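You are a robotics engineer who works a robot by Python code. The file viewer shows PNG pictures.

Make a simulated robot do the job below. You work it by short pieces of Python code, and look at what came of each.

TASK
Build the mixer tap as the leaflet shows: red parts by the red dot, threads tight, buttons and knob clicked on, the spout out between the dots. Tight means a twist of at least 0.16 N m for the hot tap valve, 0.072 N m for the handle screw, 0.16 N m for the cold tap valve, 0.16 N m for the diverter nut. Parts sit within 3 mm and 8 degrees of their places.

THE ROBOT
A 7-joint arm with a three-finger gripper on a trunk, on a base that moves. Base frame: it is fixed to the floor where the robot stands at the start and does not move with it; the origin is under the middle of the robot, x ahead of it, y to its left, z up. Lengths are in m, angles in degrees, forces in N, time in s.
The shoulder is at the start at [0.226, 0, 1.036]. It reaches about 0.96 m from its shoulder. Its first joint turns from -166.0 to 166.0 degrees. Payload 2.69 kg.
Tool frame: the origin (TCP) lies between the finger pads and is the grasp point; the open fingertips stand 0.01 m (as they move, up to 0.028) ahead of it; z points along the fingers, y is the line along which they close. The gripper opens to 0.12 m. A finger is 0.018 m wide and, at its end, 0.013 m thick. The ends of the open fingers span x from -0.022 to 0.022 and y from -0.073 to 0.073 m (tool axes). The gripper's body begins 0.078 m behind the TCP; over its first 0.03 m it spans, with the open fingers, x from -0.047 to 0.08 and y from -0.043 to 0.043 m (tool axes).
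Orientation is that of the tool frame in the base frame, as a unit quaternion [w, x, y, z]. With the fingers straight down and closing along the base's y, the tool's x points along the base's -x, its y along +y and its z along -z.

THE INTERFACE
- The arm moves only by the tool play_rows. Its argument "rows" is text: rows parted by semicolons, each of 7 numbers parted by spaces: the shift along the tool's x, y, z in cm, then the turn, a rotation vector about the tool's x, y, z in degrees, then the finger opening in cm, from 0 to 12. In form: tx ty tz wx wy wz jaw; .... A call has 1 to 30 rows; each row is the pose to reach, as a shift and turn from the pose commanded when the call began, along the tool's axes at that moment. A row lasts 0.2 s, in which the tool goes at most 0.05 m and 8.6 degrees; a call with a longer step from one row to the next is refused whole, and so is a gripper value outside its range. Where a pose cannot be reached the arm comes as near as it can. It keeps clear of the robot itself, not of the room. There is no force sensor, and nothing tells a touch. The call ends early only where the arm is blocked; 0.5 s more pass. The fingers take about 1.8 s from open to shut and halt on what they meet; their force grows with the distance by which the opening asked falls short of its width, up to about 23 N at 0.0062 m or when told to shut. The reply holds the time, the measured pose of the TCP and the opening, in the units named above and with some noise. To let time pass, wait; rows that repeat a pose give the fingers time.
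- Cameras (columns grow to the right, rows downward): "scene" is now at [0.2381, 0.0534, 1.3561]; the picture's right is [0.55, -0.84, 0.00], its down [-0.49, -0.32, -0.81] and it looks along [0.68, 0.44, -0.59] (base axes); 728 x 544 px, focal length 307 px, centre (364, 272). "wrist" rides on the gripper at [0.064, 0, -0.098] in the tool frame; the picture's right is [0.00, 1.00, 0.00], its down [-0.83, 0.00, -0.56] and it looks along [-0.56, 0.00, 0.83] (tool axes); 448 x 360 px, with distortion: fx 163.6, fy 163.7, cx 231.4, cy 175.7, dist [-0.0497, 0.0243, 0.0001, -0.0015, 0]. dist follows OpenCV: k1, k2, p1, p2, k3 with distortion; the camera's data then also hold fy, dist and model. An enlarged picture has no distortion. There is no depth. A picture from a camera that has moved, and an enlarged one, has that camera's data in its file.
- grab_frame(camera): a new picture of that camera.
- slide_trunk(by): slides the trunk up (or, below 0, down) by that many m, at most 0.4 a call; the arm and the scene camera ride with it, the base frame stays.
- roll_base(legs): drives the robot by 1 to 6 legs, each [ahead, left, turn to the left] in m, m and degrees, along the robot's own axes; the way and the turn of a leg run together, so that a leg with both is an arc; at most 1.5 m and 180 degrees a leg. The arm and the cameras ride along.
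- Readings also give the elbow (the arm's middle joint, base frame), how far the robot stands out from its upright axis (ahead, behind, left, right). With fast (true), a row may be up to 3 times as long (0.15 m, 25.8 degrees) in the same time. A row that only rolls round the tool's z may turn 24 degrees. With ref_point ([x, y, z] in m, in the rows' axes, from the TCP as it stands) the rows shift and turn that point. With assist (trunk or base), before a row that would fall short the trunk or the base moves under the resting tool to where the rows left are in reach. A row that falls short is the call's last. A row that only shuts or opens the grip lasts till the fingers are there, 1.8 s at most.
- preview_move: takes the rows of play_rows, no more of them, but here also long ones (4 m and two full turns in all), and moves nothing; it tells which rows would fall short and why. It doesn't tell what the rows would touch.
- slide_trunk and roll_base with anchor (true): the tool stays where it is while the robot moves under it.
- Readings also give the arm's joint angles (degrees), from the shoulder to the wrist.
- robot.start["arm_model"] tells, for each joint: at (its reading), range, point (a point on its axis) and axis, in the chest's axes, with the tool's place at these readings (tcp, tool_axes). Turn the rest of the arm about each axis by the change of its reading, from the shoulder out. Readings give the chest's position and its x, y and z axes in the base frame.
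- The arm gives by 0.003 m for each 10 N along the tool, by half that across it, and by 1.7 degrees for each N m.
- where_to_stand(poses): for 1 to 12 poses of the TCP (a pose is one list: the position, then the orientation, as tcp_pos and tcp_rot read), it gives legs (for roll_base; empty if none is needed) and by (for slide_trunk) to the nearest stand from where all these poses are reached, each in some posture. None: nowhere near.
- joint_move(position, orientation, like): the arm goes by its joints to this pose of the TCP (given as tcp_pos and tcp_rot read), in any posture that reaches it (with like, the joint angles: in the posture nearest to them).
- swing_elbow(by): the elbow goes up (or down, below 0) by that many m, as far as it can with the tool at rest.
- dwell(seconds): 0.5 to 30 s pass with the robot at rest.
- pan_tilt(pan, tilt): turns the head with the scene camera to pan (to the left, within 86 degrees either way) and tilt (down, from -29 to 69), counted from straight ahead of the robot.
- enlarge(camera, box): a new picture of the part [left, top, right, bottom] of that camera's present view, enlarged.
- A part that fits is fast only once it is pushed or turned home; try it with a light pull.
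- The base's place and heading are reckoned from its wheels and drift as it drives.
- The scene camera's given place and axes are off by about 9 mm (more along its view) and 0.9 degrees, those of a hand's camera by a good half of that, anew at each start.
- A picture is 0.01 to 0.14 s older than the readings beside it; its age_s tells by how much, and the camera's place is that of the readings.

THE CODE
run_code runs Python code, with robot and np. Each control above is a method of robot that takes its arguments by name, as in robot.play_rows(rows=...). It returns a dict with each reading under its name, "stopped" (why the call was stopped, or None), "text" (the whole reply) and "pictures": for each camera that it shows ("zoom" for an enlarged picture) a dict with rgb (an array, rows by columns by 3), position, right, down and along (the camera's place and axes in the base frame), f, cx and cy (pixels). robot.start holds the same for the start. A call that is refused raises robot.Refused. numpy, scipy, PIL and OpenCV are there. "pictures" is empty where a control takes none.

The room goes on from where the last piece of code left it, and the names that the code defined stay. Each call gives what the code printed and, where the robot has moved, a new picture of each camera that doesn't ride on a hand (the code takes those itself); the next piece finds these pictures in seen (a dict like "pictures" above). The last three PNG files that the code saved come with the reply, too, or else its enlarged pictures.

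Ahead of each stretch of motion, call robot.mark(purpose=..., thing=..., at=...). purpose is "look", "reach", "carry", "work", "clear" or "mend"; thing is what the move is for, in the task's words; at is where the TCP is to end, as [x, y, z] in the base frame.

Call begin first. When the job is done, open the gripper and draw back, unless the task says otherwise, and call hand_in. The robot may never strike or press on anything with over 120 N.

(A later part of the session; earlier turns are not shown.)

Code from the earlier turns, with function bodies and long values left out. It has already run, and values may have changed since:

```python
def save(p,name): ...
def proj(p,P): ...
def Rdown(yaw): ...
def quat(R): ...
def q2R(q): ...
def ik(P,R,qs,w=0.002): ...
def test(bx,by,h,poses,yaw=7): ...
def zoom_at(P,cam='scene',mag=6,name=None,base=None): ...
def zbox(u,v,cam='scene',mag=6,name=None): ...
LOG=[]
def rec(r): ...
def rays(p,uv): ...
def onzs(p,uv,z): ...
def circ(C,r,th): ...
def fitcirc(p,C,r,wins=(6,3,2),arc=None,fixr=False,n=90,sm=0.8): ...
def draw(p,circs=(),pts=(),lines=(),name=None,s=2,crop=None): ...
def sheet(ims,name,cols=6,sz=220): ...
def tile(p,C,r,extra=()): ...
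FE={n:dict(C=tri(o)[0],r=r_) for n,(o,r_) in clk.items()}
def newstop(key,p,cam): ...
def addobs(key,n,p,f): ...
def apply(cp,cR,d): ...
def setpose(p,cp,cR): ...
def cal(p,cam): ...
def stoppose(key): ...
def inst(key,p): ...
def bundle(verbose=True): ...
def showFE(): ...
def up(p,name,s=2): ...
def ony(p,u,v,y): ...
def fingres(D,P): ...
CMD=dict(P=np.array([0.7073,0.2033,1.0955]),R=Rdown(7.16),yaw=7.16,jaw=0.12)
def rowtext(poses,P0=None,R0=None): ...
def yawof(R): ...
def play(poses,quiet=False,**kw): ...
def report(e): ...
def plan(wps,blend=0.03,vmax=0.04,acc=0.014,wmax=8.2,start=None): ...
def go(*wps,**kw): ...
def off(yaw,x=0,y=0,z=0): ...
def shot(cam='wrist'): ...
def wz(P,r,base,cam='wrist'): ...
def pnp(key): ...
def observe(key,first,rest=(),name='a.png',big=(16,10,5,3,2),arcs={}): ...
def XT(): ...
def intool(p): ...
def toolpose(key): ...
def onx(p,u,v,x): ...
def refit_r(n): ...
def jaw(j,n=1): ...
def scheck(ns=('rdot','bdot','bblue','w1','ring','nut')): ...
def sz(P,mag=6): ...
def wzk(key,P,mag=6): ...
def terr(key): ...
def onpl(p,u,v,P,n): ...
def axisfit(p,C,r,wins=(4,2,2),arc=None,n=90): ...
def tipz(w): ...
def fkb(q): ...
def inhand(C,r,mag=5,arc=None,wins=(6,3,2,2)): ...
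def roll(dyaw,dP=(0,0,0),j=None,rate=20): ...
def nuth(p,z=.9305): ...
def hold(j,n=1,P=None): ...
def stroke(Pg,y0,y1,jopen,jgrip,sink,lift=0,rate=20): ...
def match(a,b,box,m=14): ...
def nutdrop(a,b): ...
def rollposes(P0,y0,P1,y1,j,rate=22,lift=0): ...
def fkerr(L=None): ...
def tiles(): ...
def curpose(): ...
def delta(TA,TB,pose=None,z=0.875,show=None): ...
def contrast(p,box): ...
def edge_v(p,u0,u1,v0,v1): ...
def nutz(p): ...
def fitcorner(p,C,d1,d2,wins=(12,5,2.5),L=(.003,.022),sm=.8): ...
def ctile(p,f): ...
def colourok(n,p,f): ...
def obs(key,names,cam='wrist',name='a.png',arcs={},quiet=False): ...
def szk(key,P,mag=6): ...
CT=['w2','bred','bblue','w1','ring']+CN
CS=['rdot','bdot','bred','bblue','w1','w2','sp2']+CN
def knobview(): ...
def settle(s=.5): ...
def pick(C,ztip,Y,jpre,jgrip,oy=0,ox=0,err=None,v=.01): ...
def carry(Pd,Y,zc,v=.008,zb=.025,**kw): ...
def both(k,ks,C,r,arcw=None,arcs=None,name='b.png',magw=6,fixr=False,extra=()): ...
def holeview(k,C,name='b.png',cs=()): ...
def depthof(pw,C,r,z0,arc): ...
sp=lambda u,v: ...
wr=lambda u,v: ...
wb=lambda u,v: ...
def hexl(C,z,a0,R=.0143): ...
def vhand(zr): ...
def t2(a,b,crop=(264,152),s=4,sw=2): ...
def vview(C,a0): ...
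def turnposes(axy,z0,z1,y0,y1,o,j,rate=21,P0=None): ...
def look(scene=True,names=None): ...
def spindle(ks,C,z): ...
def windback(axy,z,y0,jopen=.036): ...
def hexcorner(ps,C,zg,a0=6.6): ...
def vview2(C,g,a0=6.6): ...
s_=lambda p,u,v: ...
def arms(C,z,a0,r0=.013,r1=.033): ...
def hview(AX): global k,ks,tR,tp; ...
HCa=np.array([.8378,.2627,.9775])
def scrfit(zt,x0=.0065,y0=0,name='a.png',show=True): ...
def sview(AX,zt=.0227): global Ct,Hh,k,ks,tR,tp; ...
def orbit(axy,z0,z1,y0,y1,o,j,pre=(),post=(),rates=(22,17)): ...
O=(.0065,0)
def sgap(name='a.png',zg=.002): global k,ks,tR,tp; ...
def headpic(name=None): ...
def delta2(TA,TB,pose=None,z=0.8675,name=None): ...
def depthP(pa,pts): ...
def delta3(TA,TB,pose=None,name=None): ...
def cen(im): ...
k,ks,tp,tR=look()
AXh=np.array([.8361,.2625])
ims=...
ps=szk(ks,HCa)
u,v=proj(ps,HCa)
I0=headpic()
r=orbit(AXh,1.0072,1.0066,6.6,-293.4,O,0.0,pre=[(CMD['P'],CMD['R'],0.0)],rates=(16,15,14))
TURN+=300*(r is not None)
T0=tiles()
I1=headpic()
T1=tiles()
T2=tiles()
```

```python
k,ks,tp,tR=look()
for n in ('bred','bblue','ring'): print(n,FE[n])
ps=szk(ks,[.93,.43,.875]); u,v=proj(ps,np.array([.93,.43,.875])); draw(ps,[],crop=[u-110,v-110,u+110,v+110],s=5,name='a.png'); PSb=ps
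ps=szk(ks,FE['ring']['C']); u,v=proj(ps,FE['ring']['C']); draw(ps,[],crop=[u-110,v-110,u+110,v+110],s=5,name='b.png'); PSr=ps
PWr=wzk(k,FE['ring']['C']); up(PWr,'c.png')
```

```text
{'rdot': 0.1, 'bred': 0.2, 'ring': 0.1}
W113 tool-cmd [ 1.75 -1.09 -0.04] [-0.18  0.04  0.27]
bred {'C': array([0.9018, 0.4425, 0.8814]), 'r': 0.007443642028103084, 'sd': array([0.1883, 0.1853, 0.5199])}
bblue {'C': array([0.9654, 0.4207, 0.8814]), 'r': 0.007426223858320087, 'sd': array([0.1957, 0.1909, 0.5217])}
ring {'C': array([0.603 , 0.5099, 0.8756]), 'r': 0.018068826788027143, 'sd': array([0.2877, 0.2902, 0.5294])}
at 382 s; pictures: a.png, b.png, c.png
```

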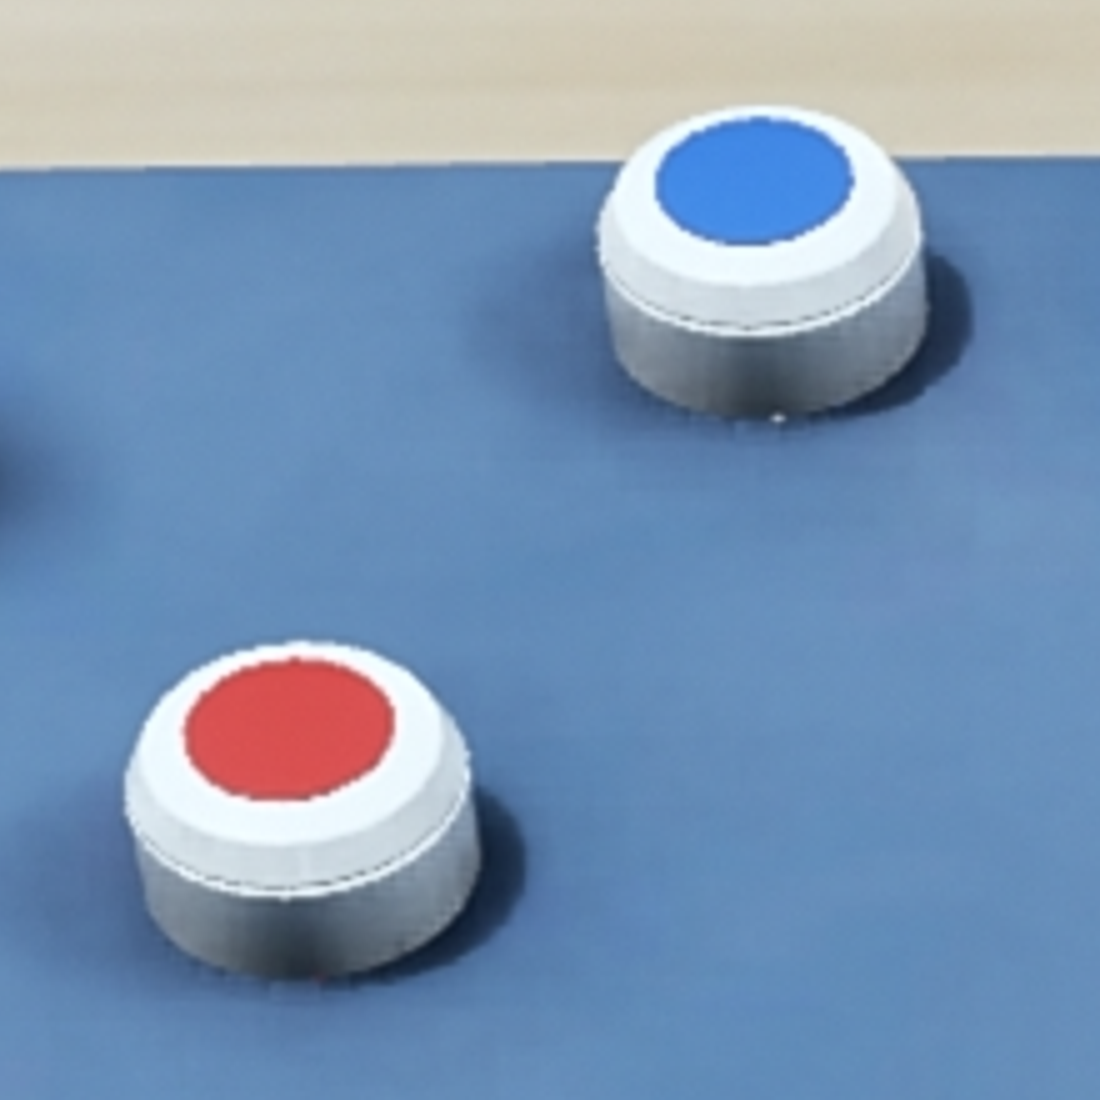

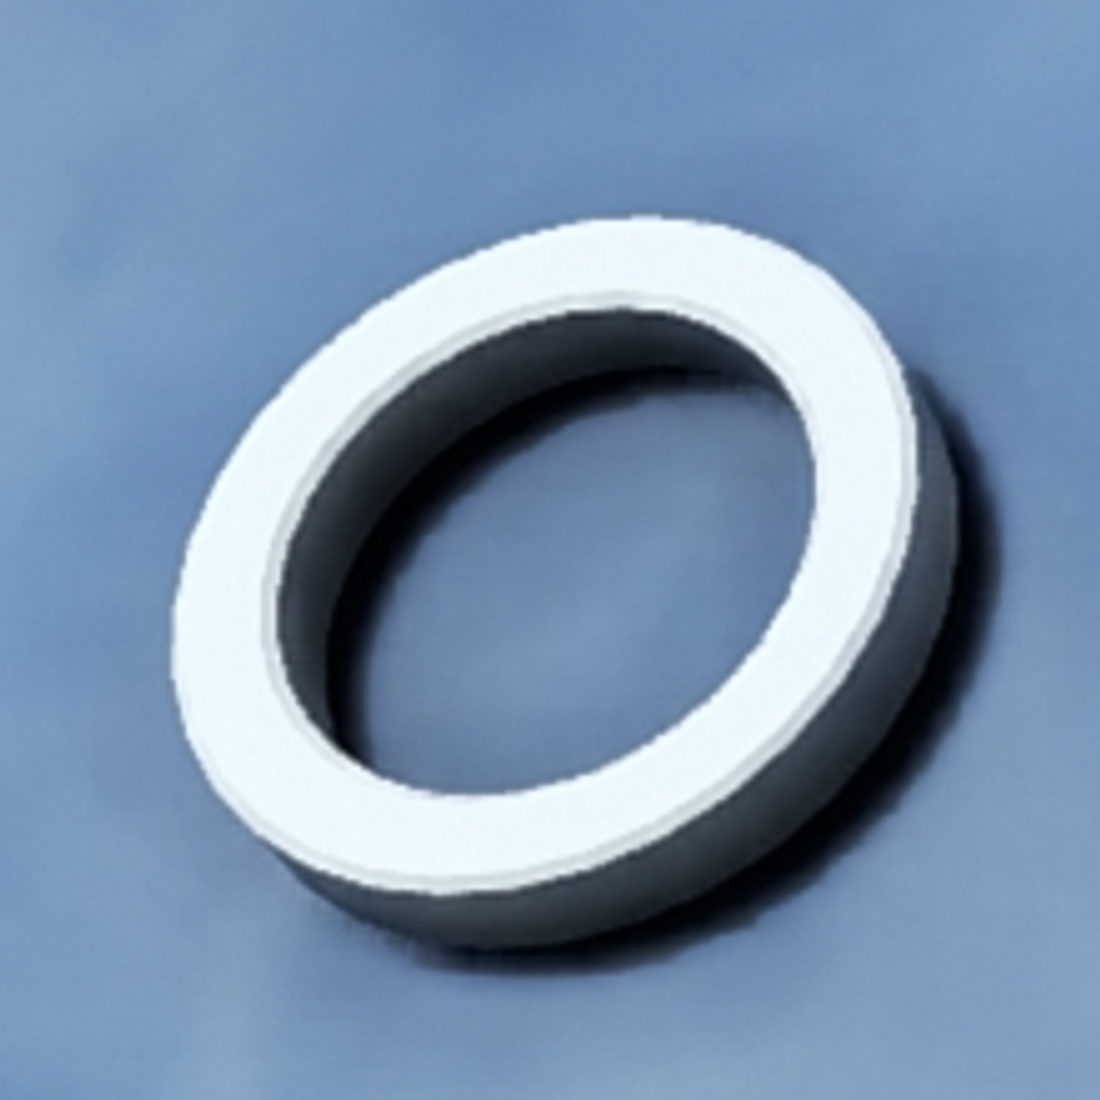

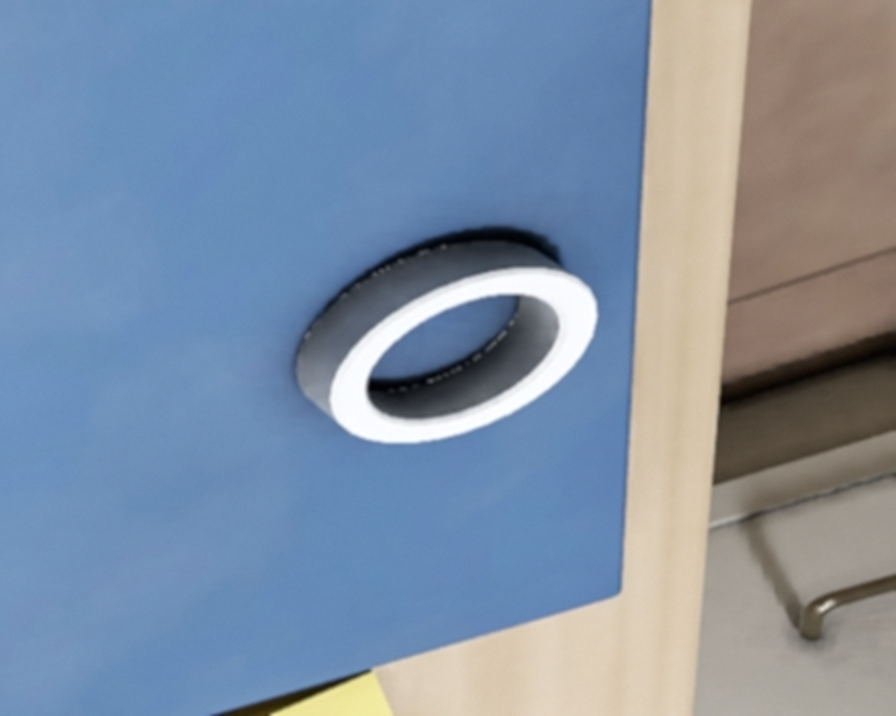

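```python
Y=-175.; B=FE['bred']['C'].copy()
Pg=np.r_[B[:2],.9002]-off(Y,0,.0004)-[.001,0,0]
robot.mark(purpose='reach',thing='red button',at=Pg.round(4).tolist())
P=CMD['P'].copy()
go((P+[0,0,.018],-289,.018,.02),(np.r_[.87,.36,1.025],-235,.036),(np.r_[Pg[:2],.975],-178,.036),(Pg,Y,.036,.016),blend=.03)
print(fkerr())
k,ks,tp,tR=look()
pw,f=inhand([0,0,tp[2]-B[2]],.00745,mag=4.5,wins=(14,6,3,2)); draw(pw,[(f['C'],f['r'])],name='a.png')
for L in (CT,CS):
    if 'bred' in L: L.remove('bred')
ps=szk(ks,HCa); u,v=proj(ps,HCa); draw(ps,[],crop=[u-120,v-80,u+120,v+120],s=4,name='b.png')
print(CT,CS)
```

```text
t 386.1 cmd [900.8 442.9 900.2] yaw -175.0 err [-0.  -0.6  1. ] camerr [1.7 1.3 0.3] rot [0.09 0.11 0.08] w 34.9 q [ 39.5  98.2 -82.5  97.2 -80.7  96.3  61. ]
(array([-0. ,  1.2,  1.1]), array([ 0.1 ,  0.14, -0.08]))
{'bred': 0.2, 'bblue': 0.1}
W114 tool-cmd [1.22 0.63 0.15] [0.07 0.13 0.13]
in hand [-0.19  1.03 18.94] r 7.42 1.0
['bblue', 'ring', 'cFR', 'cFL', 'cBR', 'cBL'] ['rdot', 'bdot', 'bblue', 'cFR', 'cFL', 'cBR', 'cBL']
at 386 s; pictures: scene, a.png, b.png
```

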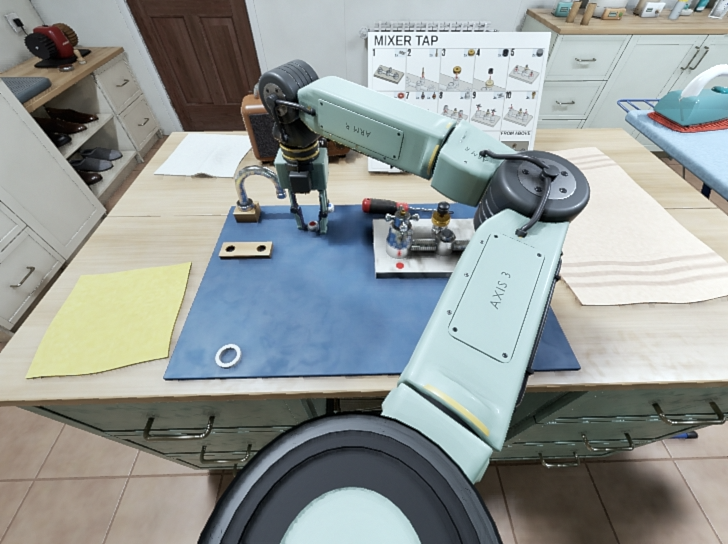

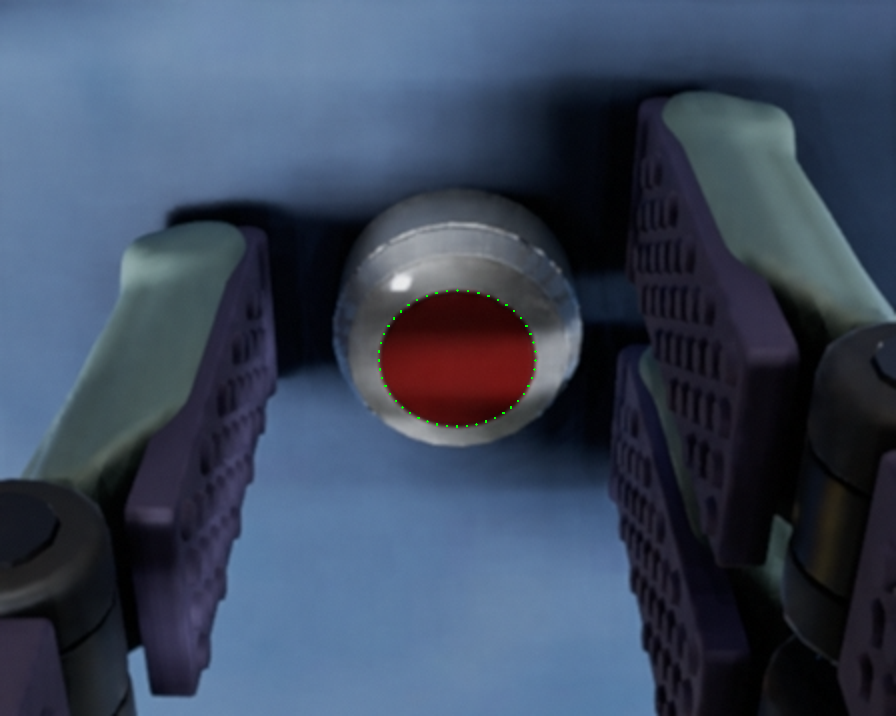

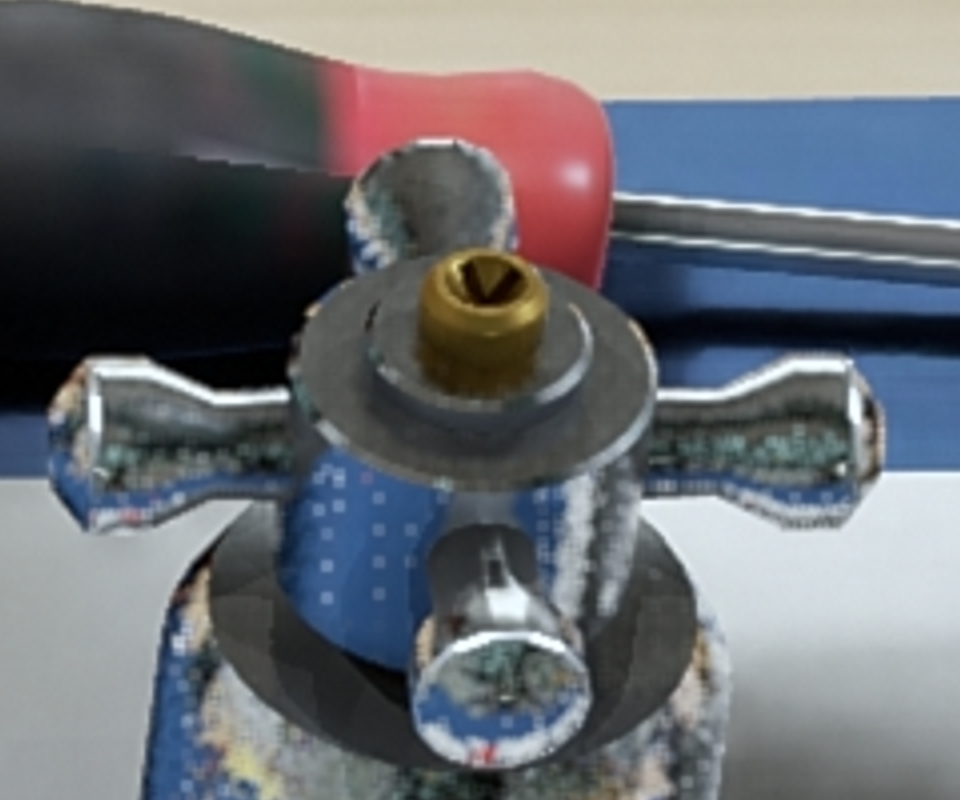

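```python
HB=np.array([.8365,.2627,.9775]); CB=np.array([.8577,.0941,.9775])
j=.015
play(hold(j),quiet=True); print('width',LOG[-1]['w'])
pw,f=inhand([0,0,.0189],.00745,mag=4.5); BT=f['C'].copy()
Pd=np.r_[HB[:2],1.0145]-off(Y,*BT[:2])-[.001,0,0]
robot.mark(purpose='carry',thing='red button',at=(Pd-[0,0,.007]).round(4).tolist())
P=CMD['P'].copy()
go((P+[-.003,-.006,.07],Y,j,.03),(np.r_[.872,.36,1.032],Y,j),(np.r_[Pd[:2],1.032],Y,j,.03),(Pd,Y,j,.007),blend=.03)
print(fkerr())
def bview(AX):
    global k,ks,tp,tR
    k,ks,tp,tR=look(); C=both(k,ks,tp+tR@BT,.00745,magw=4,extra=[(tp+tR@(BT+[0,0,.0139]),.0122),(AX-[0,0,.0035],.013)]); print((C-AX)*1e3,'top z',C[2].round(4)); save(szk(ks,C-[0,0,.02]),'c.png'); return C
C=bview(HB)
```

```text
width 0.0232
in hand [-0.2   0.22 18.9 ] r 7.43 1.0
t 389.4 cmd [ 835.7  262.9 1014.5] yaw -175.0 err [-0.3 -0.9  1. ] camerr [ 2.7  0.8 -1.6] rot [0.16 0.14 0.12] w 23.2 q [ 68.4 107.4 -69.6 107.2 -66.6 103.3  46.9]
(array([0.7, 0.9, 1.1]), array([ 0.06,  0.15, -0.01]))
{'bdot': 0.0, 'ring': 0.2, 'cBR': 0.3, 'cBL': 0.3}
W115 tool-cmd [ 2.04  0.02 -0.5 ] [0.04 0.14 0.1 ]
centre [837.57 262.68 995.19] [0.0, 0.0] r 7.4 7.52 inl 1.0 1.0 in tool [-0.13  0.28 18.8 ]
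[ 1.0693 -0.0152 17.6937] top z 0.9952
at 389 s; pictures: scene, b.png, c.png
```

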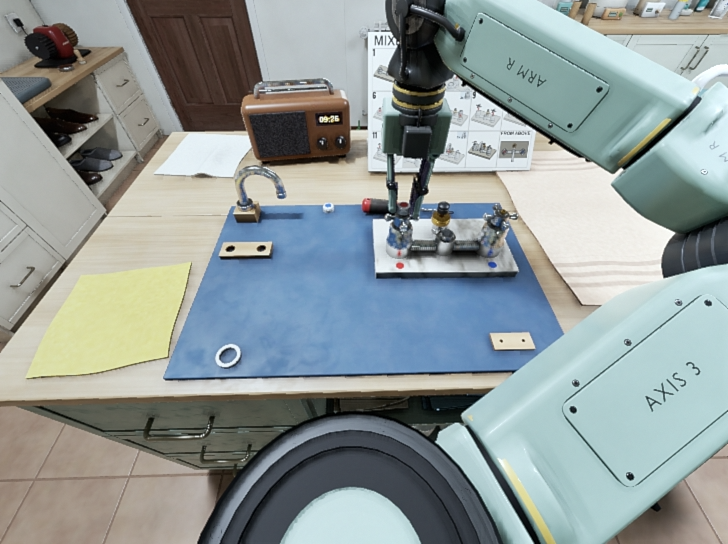

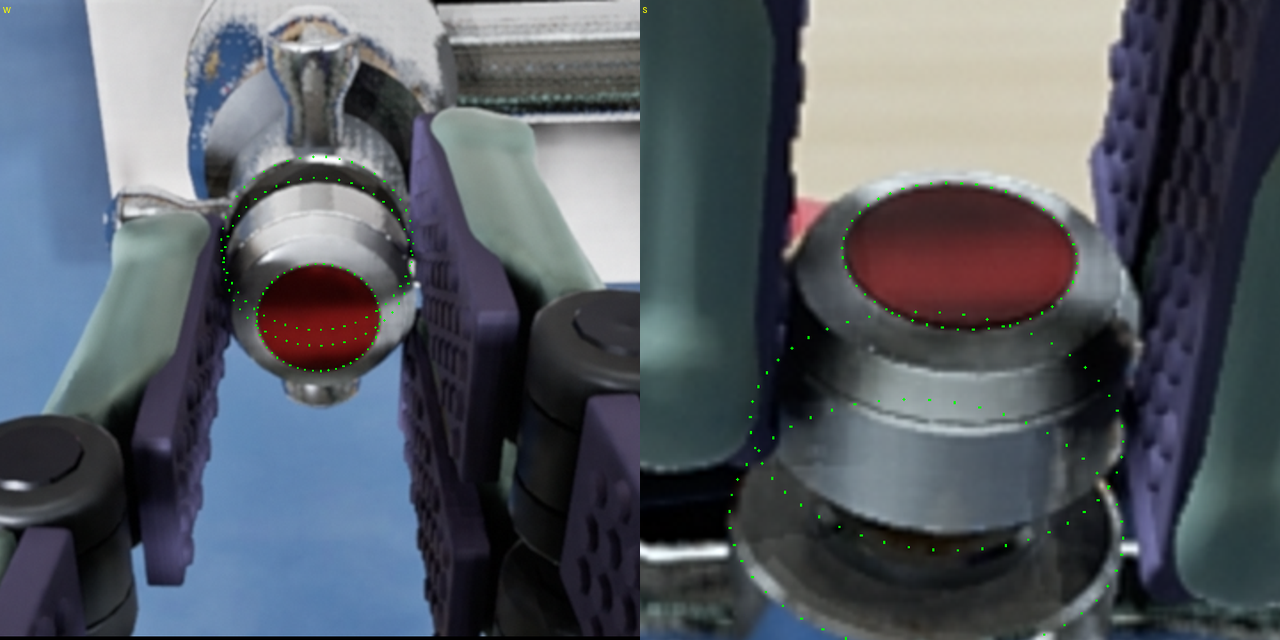

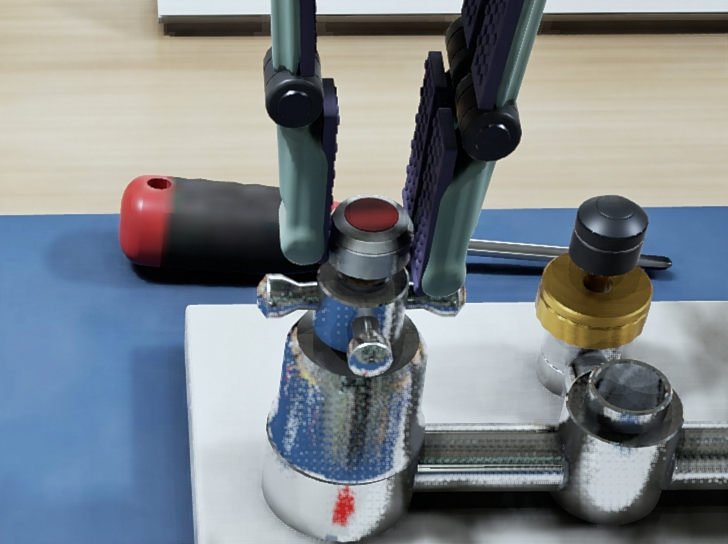

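```python
P=CMD['P'].copy(); R=CMD['R']; d=np.array([-.0008,0,-.0085]); Pd=P+d
robot.mark(purpose='work',thing='red button',at=Pd.round(4).tolist())
play([(P+d*[.8,.8,.15],R,j),(P+d*[1,1,.4],R,j),(P+d*[1,1,.7],R,j),(P+d*[1,1,.92],R,j),(Pd,R,j)])
print(fkerr()); C=bview(HB)
```

```text
t 390.6 cmd [ 834.9  262.9 1006. ] yaw -175.0 err [1.2 1.6 1.6] camerr [3.2 0.8 0.8] rot [ 0.12 -0.12  0.04] w 23.2 q [ 68.8 106.8 -70.1 108.1 -67.2 102.5  47.2]
(array([1.1, 0.4, 2.1]), array([ 0.24, -0.03, -0.19]))
{'bdot': 0.1, 'ring': 0.3, 'cBL': 0.2}
W116 tool-cmd [2.05 0.49 1.09] [ 0.09 -0.06  0.07]
centre [836.86 263.06 988.31] [0.1, 0.1] r 7.39 7.52 inl 1.0 1.0 in tool [-0.12  0.39 18.78]
[ 0.3578  0.3623 10.8107] top z 0.9883
at 391 s; pictures: scene, b.png, c.png
```

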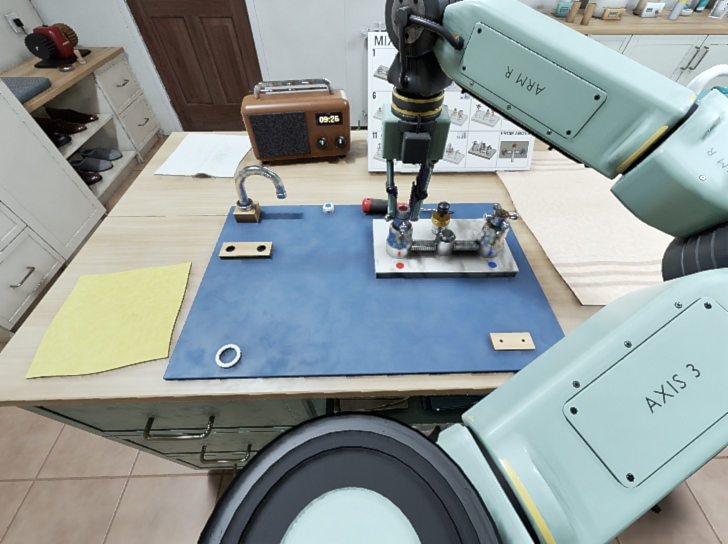

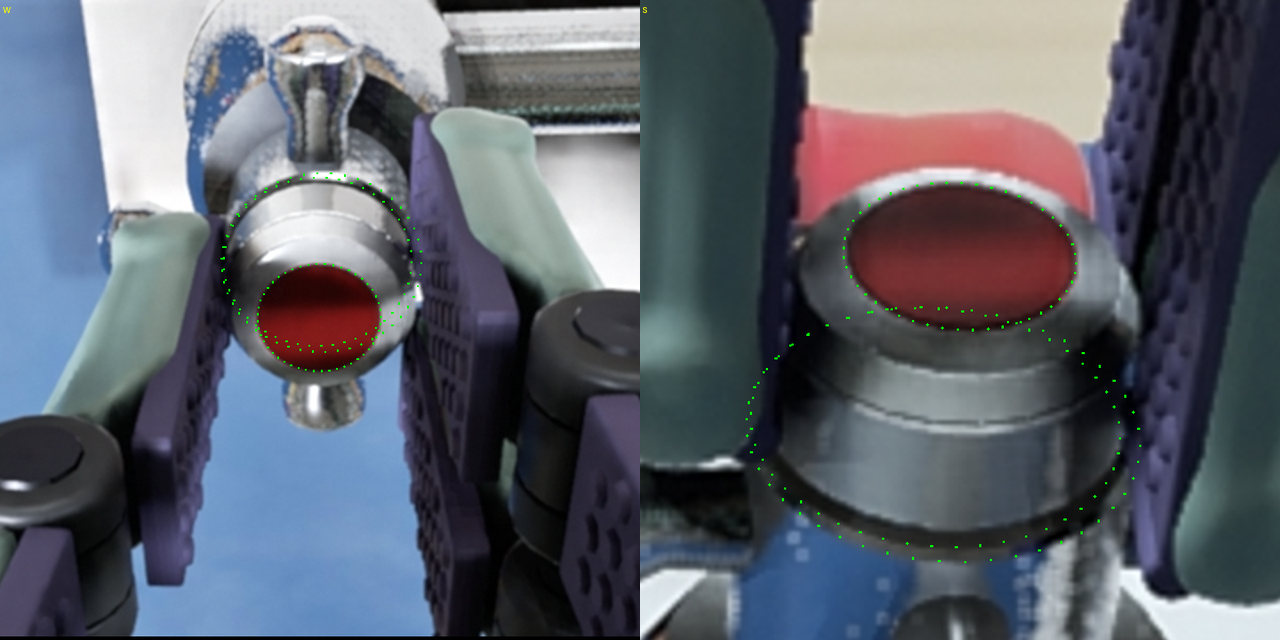

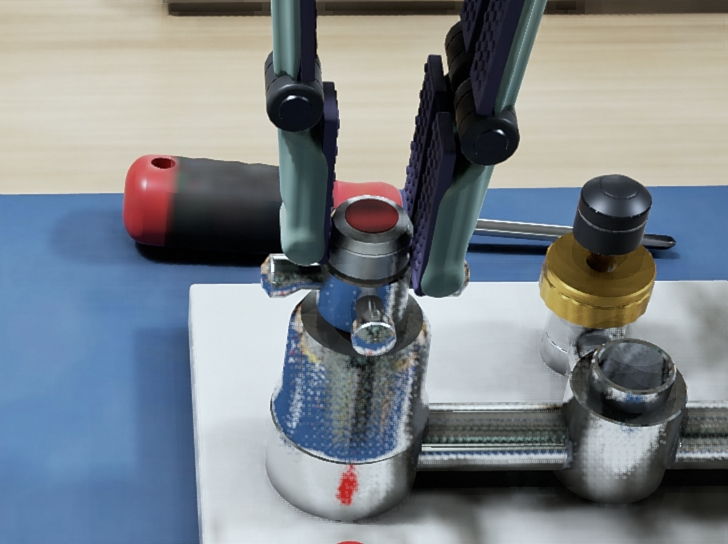

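```python
P=CMD['P'].copy(); d=np.array([-.0001,-.0002,-.0055]); Pd=P+d
robot.mark(purpose='work',thing='red button',at=Pd.round(4).tolist())
play([(P+d*t,R,j) for t in (.3,.65,.92,1)])
print(fkerr()); C=bview(HB)
```

```text
t 391.4 cmd [ 834.8  262.7 1000.5] yaw -175.0 err [1.1 0.4 5.5] camerr [2.8 0.2 4.5] rot [ 0.26 -0.49  0.13] w 23.2 q [ 68.9 106.7 -70.1 108.4 -67.6 102.2  47.3]
(array([1.9, 0.7, 6.5]), array([ 0.2 , -0.45, -0.2 ]))
{'bdot': 0.2, 'ring': 0.3, 'cBL': 0.6}
W117 tool-cmd [2.38 0.32 5.86] [ 0.17 -0.49  0.04]
centre [837.36 262.73 987.68] [0.1, 0.1] r 7.4 7.51 inl 1.0 1.0 in tool [ 0.    0.39 18.68]
[ 0.858   0.032  10.1839] top z 0.9877
at 391 s; pictures: scene, b.png, c.png
```

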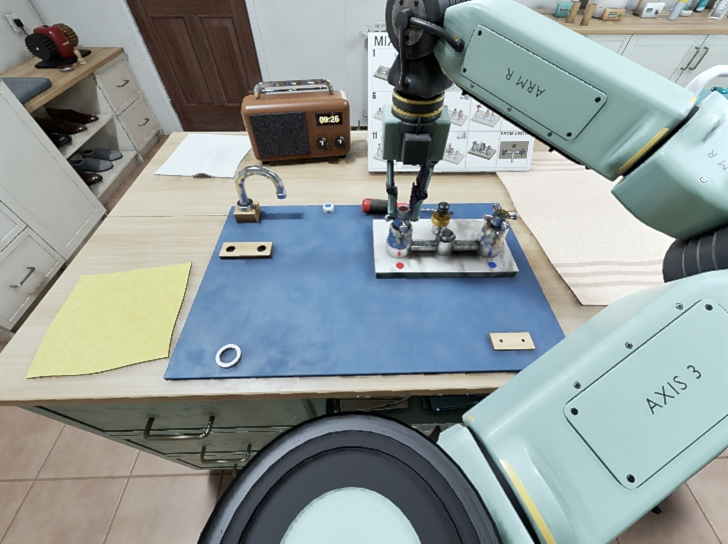

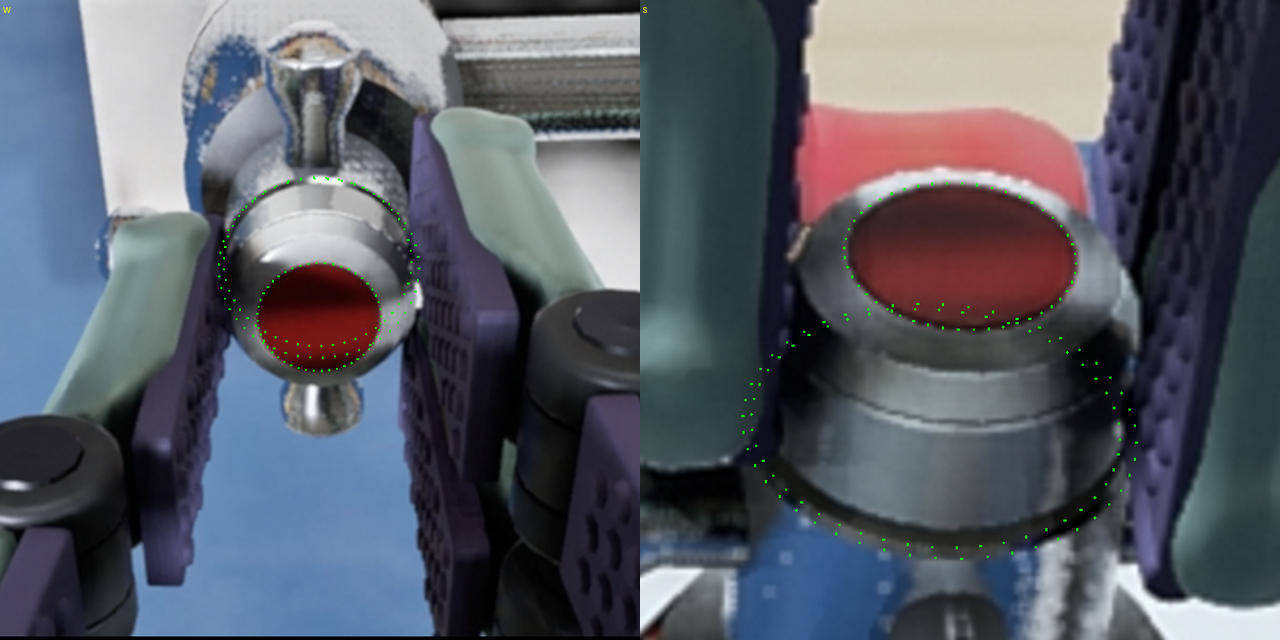

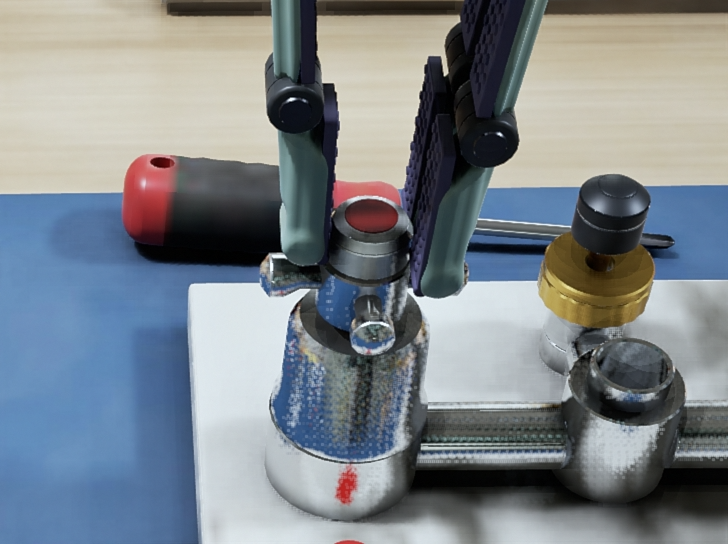

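```python
P=CMD['P'].copy(); d=np.array([0,0,.008]); Pd=P+d
robot.mark(purpose='work',thing='red button',at=Pd.round(4).tolist())
play([(P+d*t,R,j) for t in (.35,.7,.92,1)])
print(fkerr()); C=bview(HB)
```

```text
t 392.3 cmd [ 834.8  262.7 1008.5] yaw -175.0 err [ 1.3  0.5 -2.4] camerr [ 2.  -0.1 -2.3] rot [ 0.02 -0.08  0.01] w 23.2 q [ 68.8 106.9 -70.1 108.2 -67.3 102.5  47.3]
(array([ 1.1,  0.6, -0.3]), array([ 0.05, -0.14, -0.22]))
{'bdot': 0.1, 'ring': 0.4, 'cBL': 0.6}
W118 tool-cmd [ 2.46  0.4  -1.99] [ 0.02 -0.12  0.  ]
centre [837.3  262.76 987.83] [0.1, 0.1] r 7.4 7.5 inl 1.0 1.0 in tool [-0.    0.38 18.68]
[ 0.8047  0.0631 10.3271] top z 0.9878
at 392 s; pictures: scene, b.png, c.png
```

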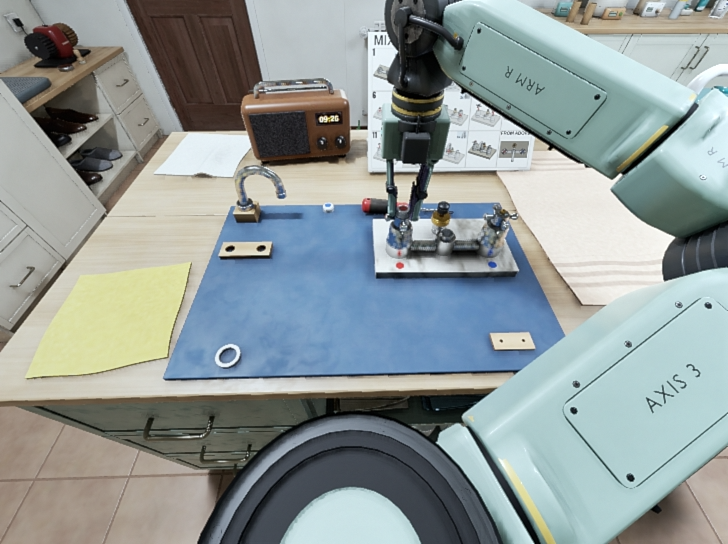

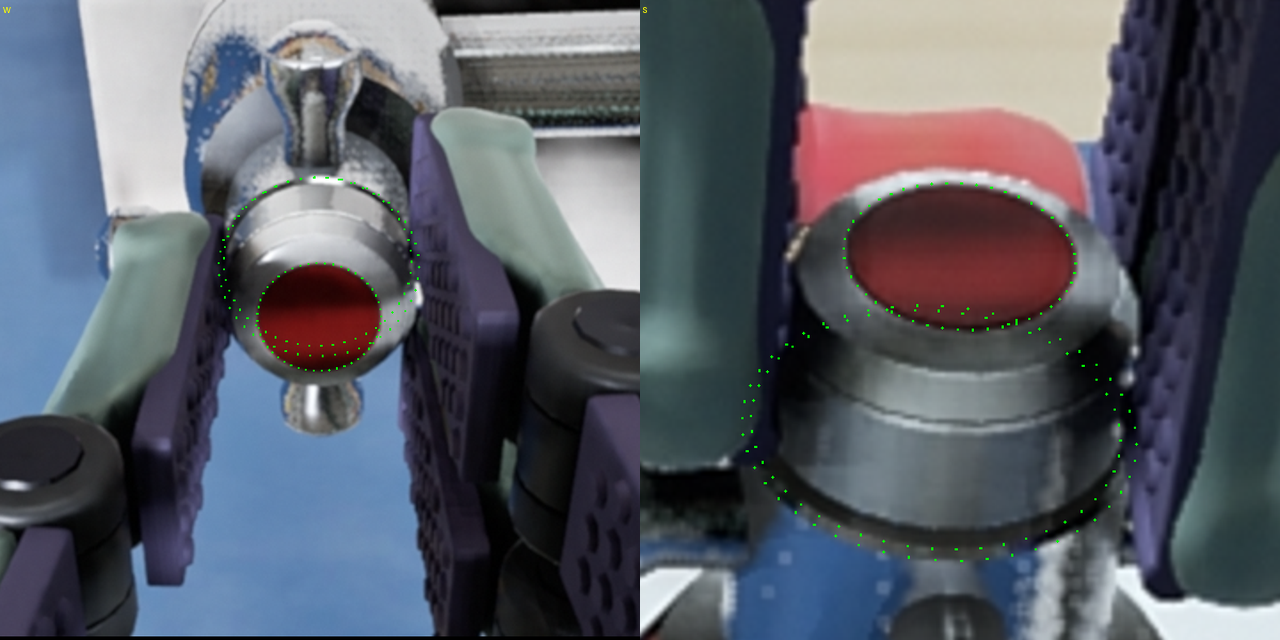

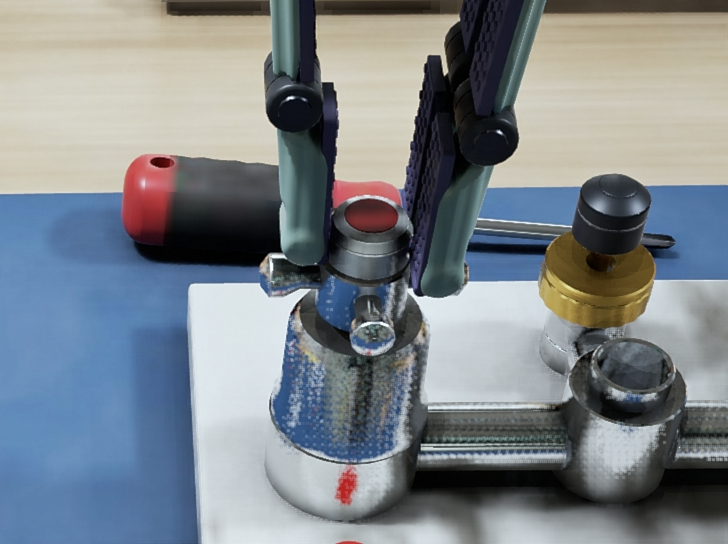

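```python
P=CMD['P'].copy()
robot.mark(purpose='clear',thing='red button',at=(P+[0,0,.025]).round(4).tolist())
T0=tiles(); play(hold(.036)); T1=tiles(); x=delta3(T0,T1); k,ks,tp,tR=look()
if x[2]>.7:
    B=FE['bblue']['C'].copy()
    Pg=np.r_[B[:2],.9002]-off(Y,0,.0004)-[.001,.0004,0]
    robot.mark(purpose='reach',thing='blue button',at=Pg.round(4).tolist())
    go((P+[0,0,.026],Y,.036,.02),(np.r_[.91,.35,1.03],Y,.036),(np.r_[Pg[:2],.975],Y,.036),(Pg,Y,.036,.016),blend=.03)
    print(fkerr())
    k,ks,tp,tR=look()
    pw,f=inhand([0,0,tp[2]-B[2]],.00745,mag=4.5,wins=(14,6,3,2)); draw(pw,[(f['C'],f['r'])],name='a.png')
    ps=szk(ks,HCa); u,v=proj(ps,HCa); draw(ps,[],crop=[u-120,v-80,u+120,v+120],s=4,name='b.png')
```

```text
t 393.1 cmd [ 834.8  262.7 1008.5] yaw -175.0 err [ 0.7  2.1 -0.1] camerr [ 0.4  0.8 -0.4] rot [-0.03 -0.06  0.11] w 36.5 q [ 68.9 107.  -69.9 108.4 -67.1 102.6  47.5]
n 110 shift mm [-2.2   0.92  1.66] turn deg [-0.032 -0.049 -0.043] res 0.27 -> twist N m 0.025 +- 0.007
{'bdot': 0.1, 'ring': 0.2, 'cBL': 0.5}
W119 tool-cmd [ 0.73  1.32 -0.48] [-0.03 -0.11  0.01]
t 395.9 cmd [964.4 420.7 900.2] yaw -175.0 err [-1.   0.9  0.1] camerr [ 0.7  0.  -0.7] rot [-0.01 -0.12  0.03] w 36.5 q [ 37.  102.4 -88.8  84.1 -77.9  92.4  49.9]
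(array([-0.9,  0.5,  0.6]), array([-0.05, -0.12, -0.25]))
{'cBL': 0.1}
W120 tool-cmd [-0.1   0.03 -0.01] [-0.03 -0.08  0.01]
in hand [ 0.69  0.13 18.81] r 7.48 1.0
at 396 s; pictures: scene, a.png, b.png
```

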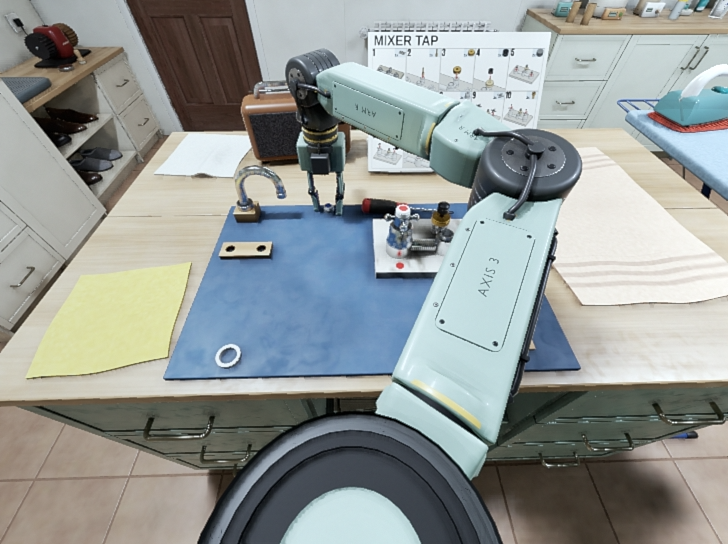

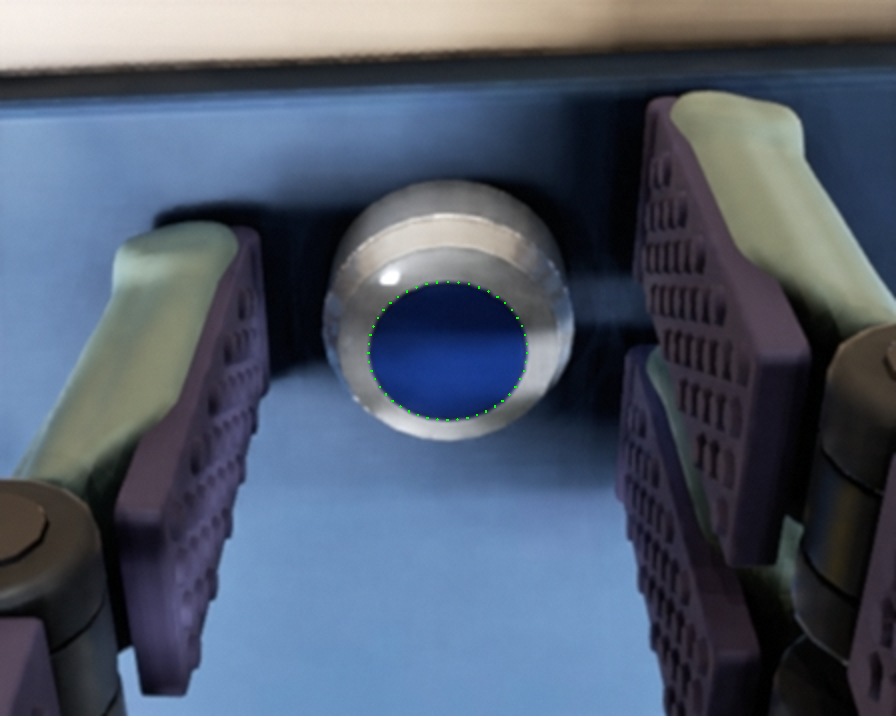

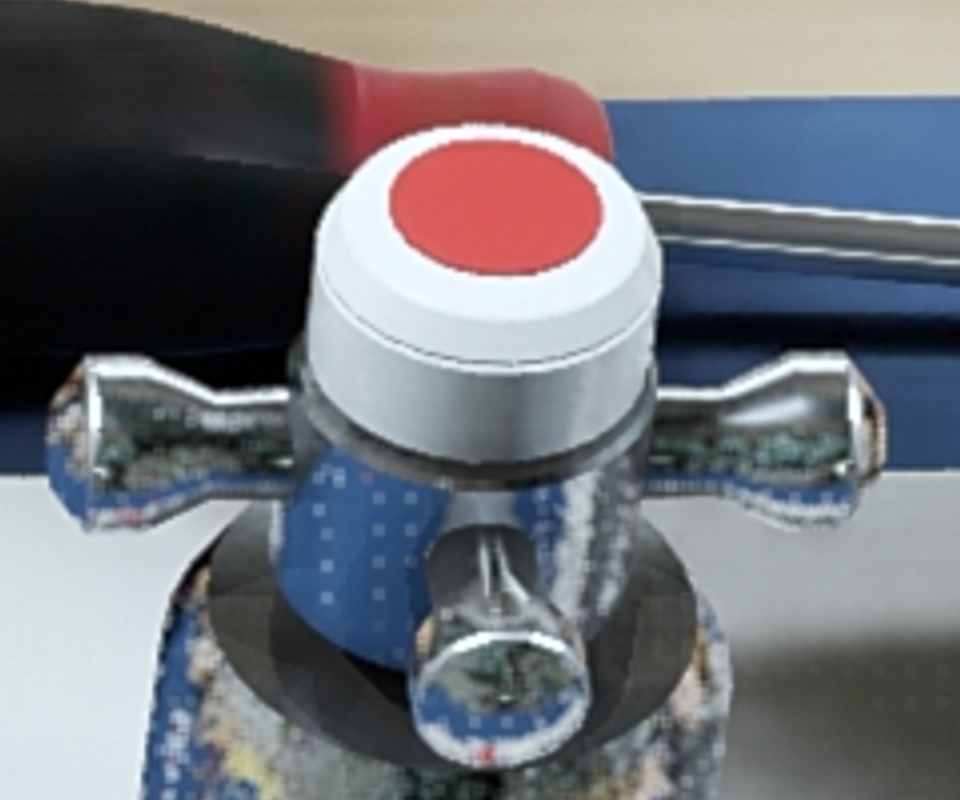

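```python
for L in (CT,CS):
    if 'bblue' in L: L.remove('bblue')
play(hold(j),quiet=True); print('width',LOG[-1]['w'])
pw,f=inhand([0,0,.0188],.00745,mag=4.5); BT=f['C'].copy()
CB=np.array([.8574,.094,.9775])
Pd=np.r_[CB[:2],1.0148]-off(Y,*BT[:2])-[.0007,0,0]
robot.mark(purpose='carry',thing='blue button',at=(Pd-[0,0,.007]).round(4).tolist())
P=CMD['P'].copy()
go((P+[-.002,-.008,.07],Y,j,.03),(np.r_[.93,.31,1.032],Y,j),(np.r_[Pd[:2],1.032],Y,j),(Pd,Y,j,.007),blend=.03)
print(fkerr())
C=bview(CB)
```

```text
width 0.0237
in hand [ 1.35  0.09 18.8 ] r 7.42 1.0
t 400.5 cmd [ 855.3   94.  1014.8] yaw -175.0 err [-0.6  1.7 -1.6] camerr [ 2.4  2.  -1.2] rot [-0.09 -0.1   0.08] w 23.7 q [ 81.6 107.5 -74.   95.4 -70.5 103.5  21. ]
(array([ 0.4,  0.8, -1.7]), array([ 0.02,  0.01, -0.23]))
{'rdot': 0.2, 'ring': 0.4, 'cBR': 0.9, 'cBL': 0.5}
W121 tool-cmd [ 1.79  1.25 -1.52] [-0.06 -0.11  0.04]
centre [858.31  95.2  994.05] [0.0, 0.0] r 7.41 7.55 inl 1.0 0.94 in tool [ 1.13  0.1  19.23]
[ 0.9089  1.2033 16.5544] top z 0.9941
at 400 s; pictures: scene, b.png, c.png
```

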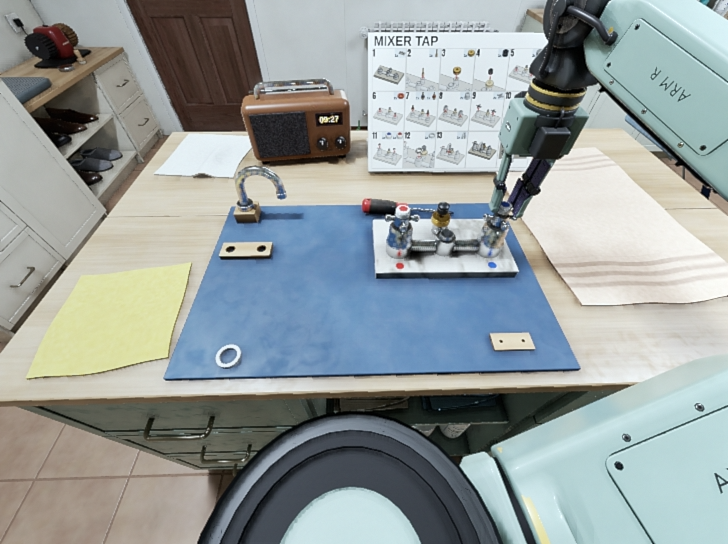

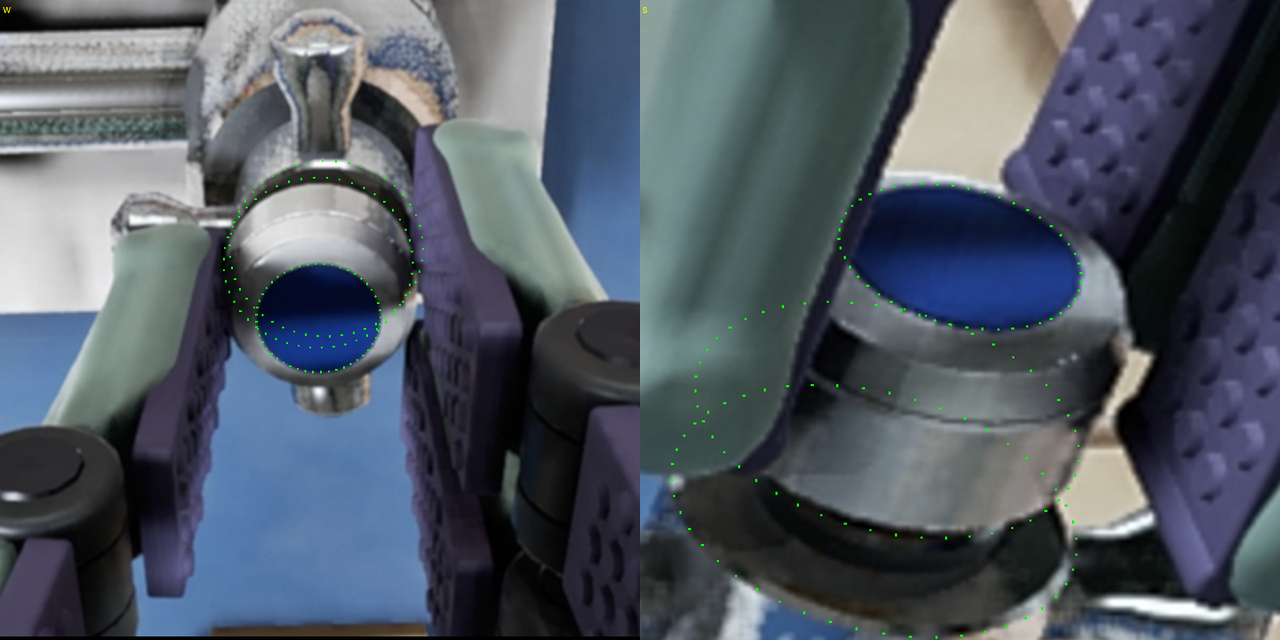

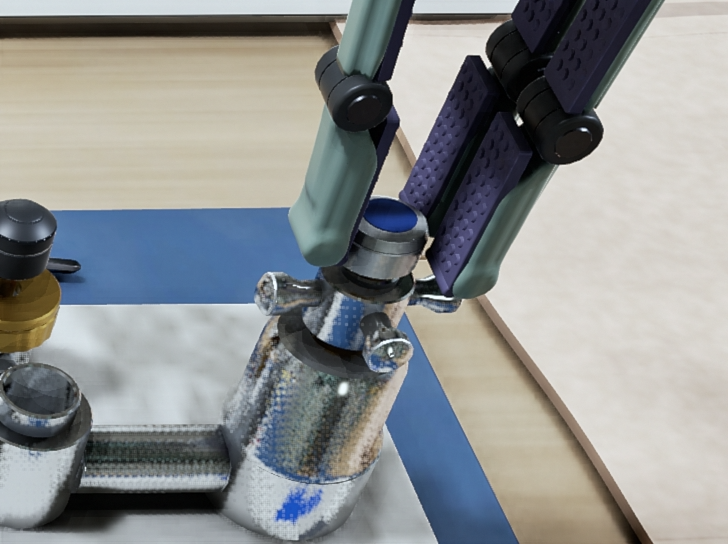

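```python
P=CMD['P'].copy(); R=CMD['R']; d=np.array([-.0004,-.0005,-.008]); Pd=P+d
robot.mark(purpose='work',thing='blue button',at=Pd.round(4).tolist())
play([(P+d*[.8,.8,.15],R,j),(P+d*[1,1,.4],R,j),(P+d*[1,1,.7],R,j),(P+d*[1,1,.92],R,j),(Pd,R,j)])
print(fkerr()); C=bview(CB)
```

```text
t 401.5 cmd [ 854.9   93.5 1006.8] yaw -175.0 err [-0.3 -0.1  0.7] camerr [2.2 0.6 0.4] rot [-0.02 -0.22  0.01] w 23.7 q [ 81.9 107.1 -74.3  96.  -70.9 103.   21.1]
(array([0.3, 0.5, 1.1]), array([-0.  , -0.1 , -0.26]))
{'rdot': 0.1, 'ring': 0.7, 'cBR': 0.7, 'cBL': 0.5}
W122 tool-cmd [1.08 0.49 1.02] [-0.02 -0.23  0.04]
centre [857.23  93.99 988.58] [0.1, 0.1] r 7.41 7.56 inl 1.0 0.94 in tool [ 1.13  0.07 19.25]
[-0.1662 -0.0096 11.0771] top z 0.9886
at 402 s; pictures: scene, b.png, c.png
```

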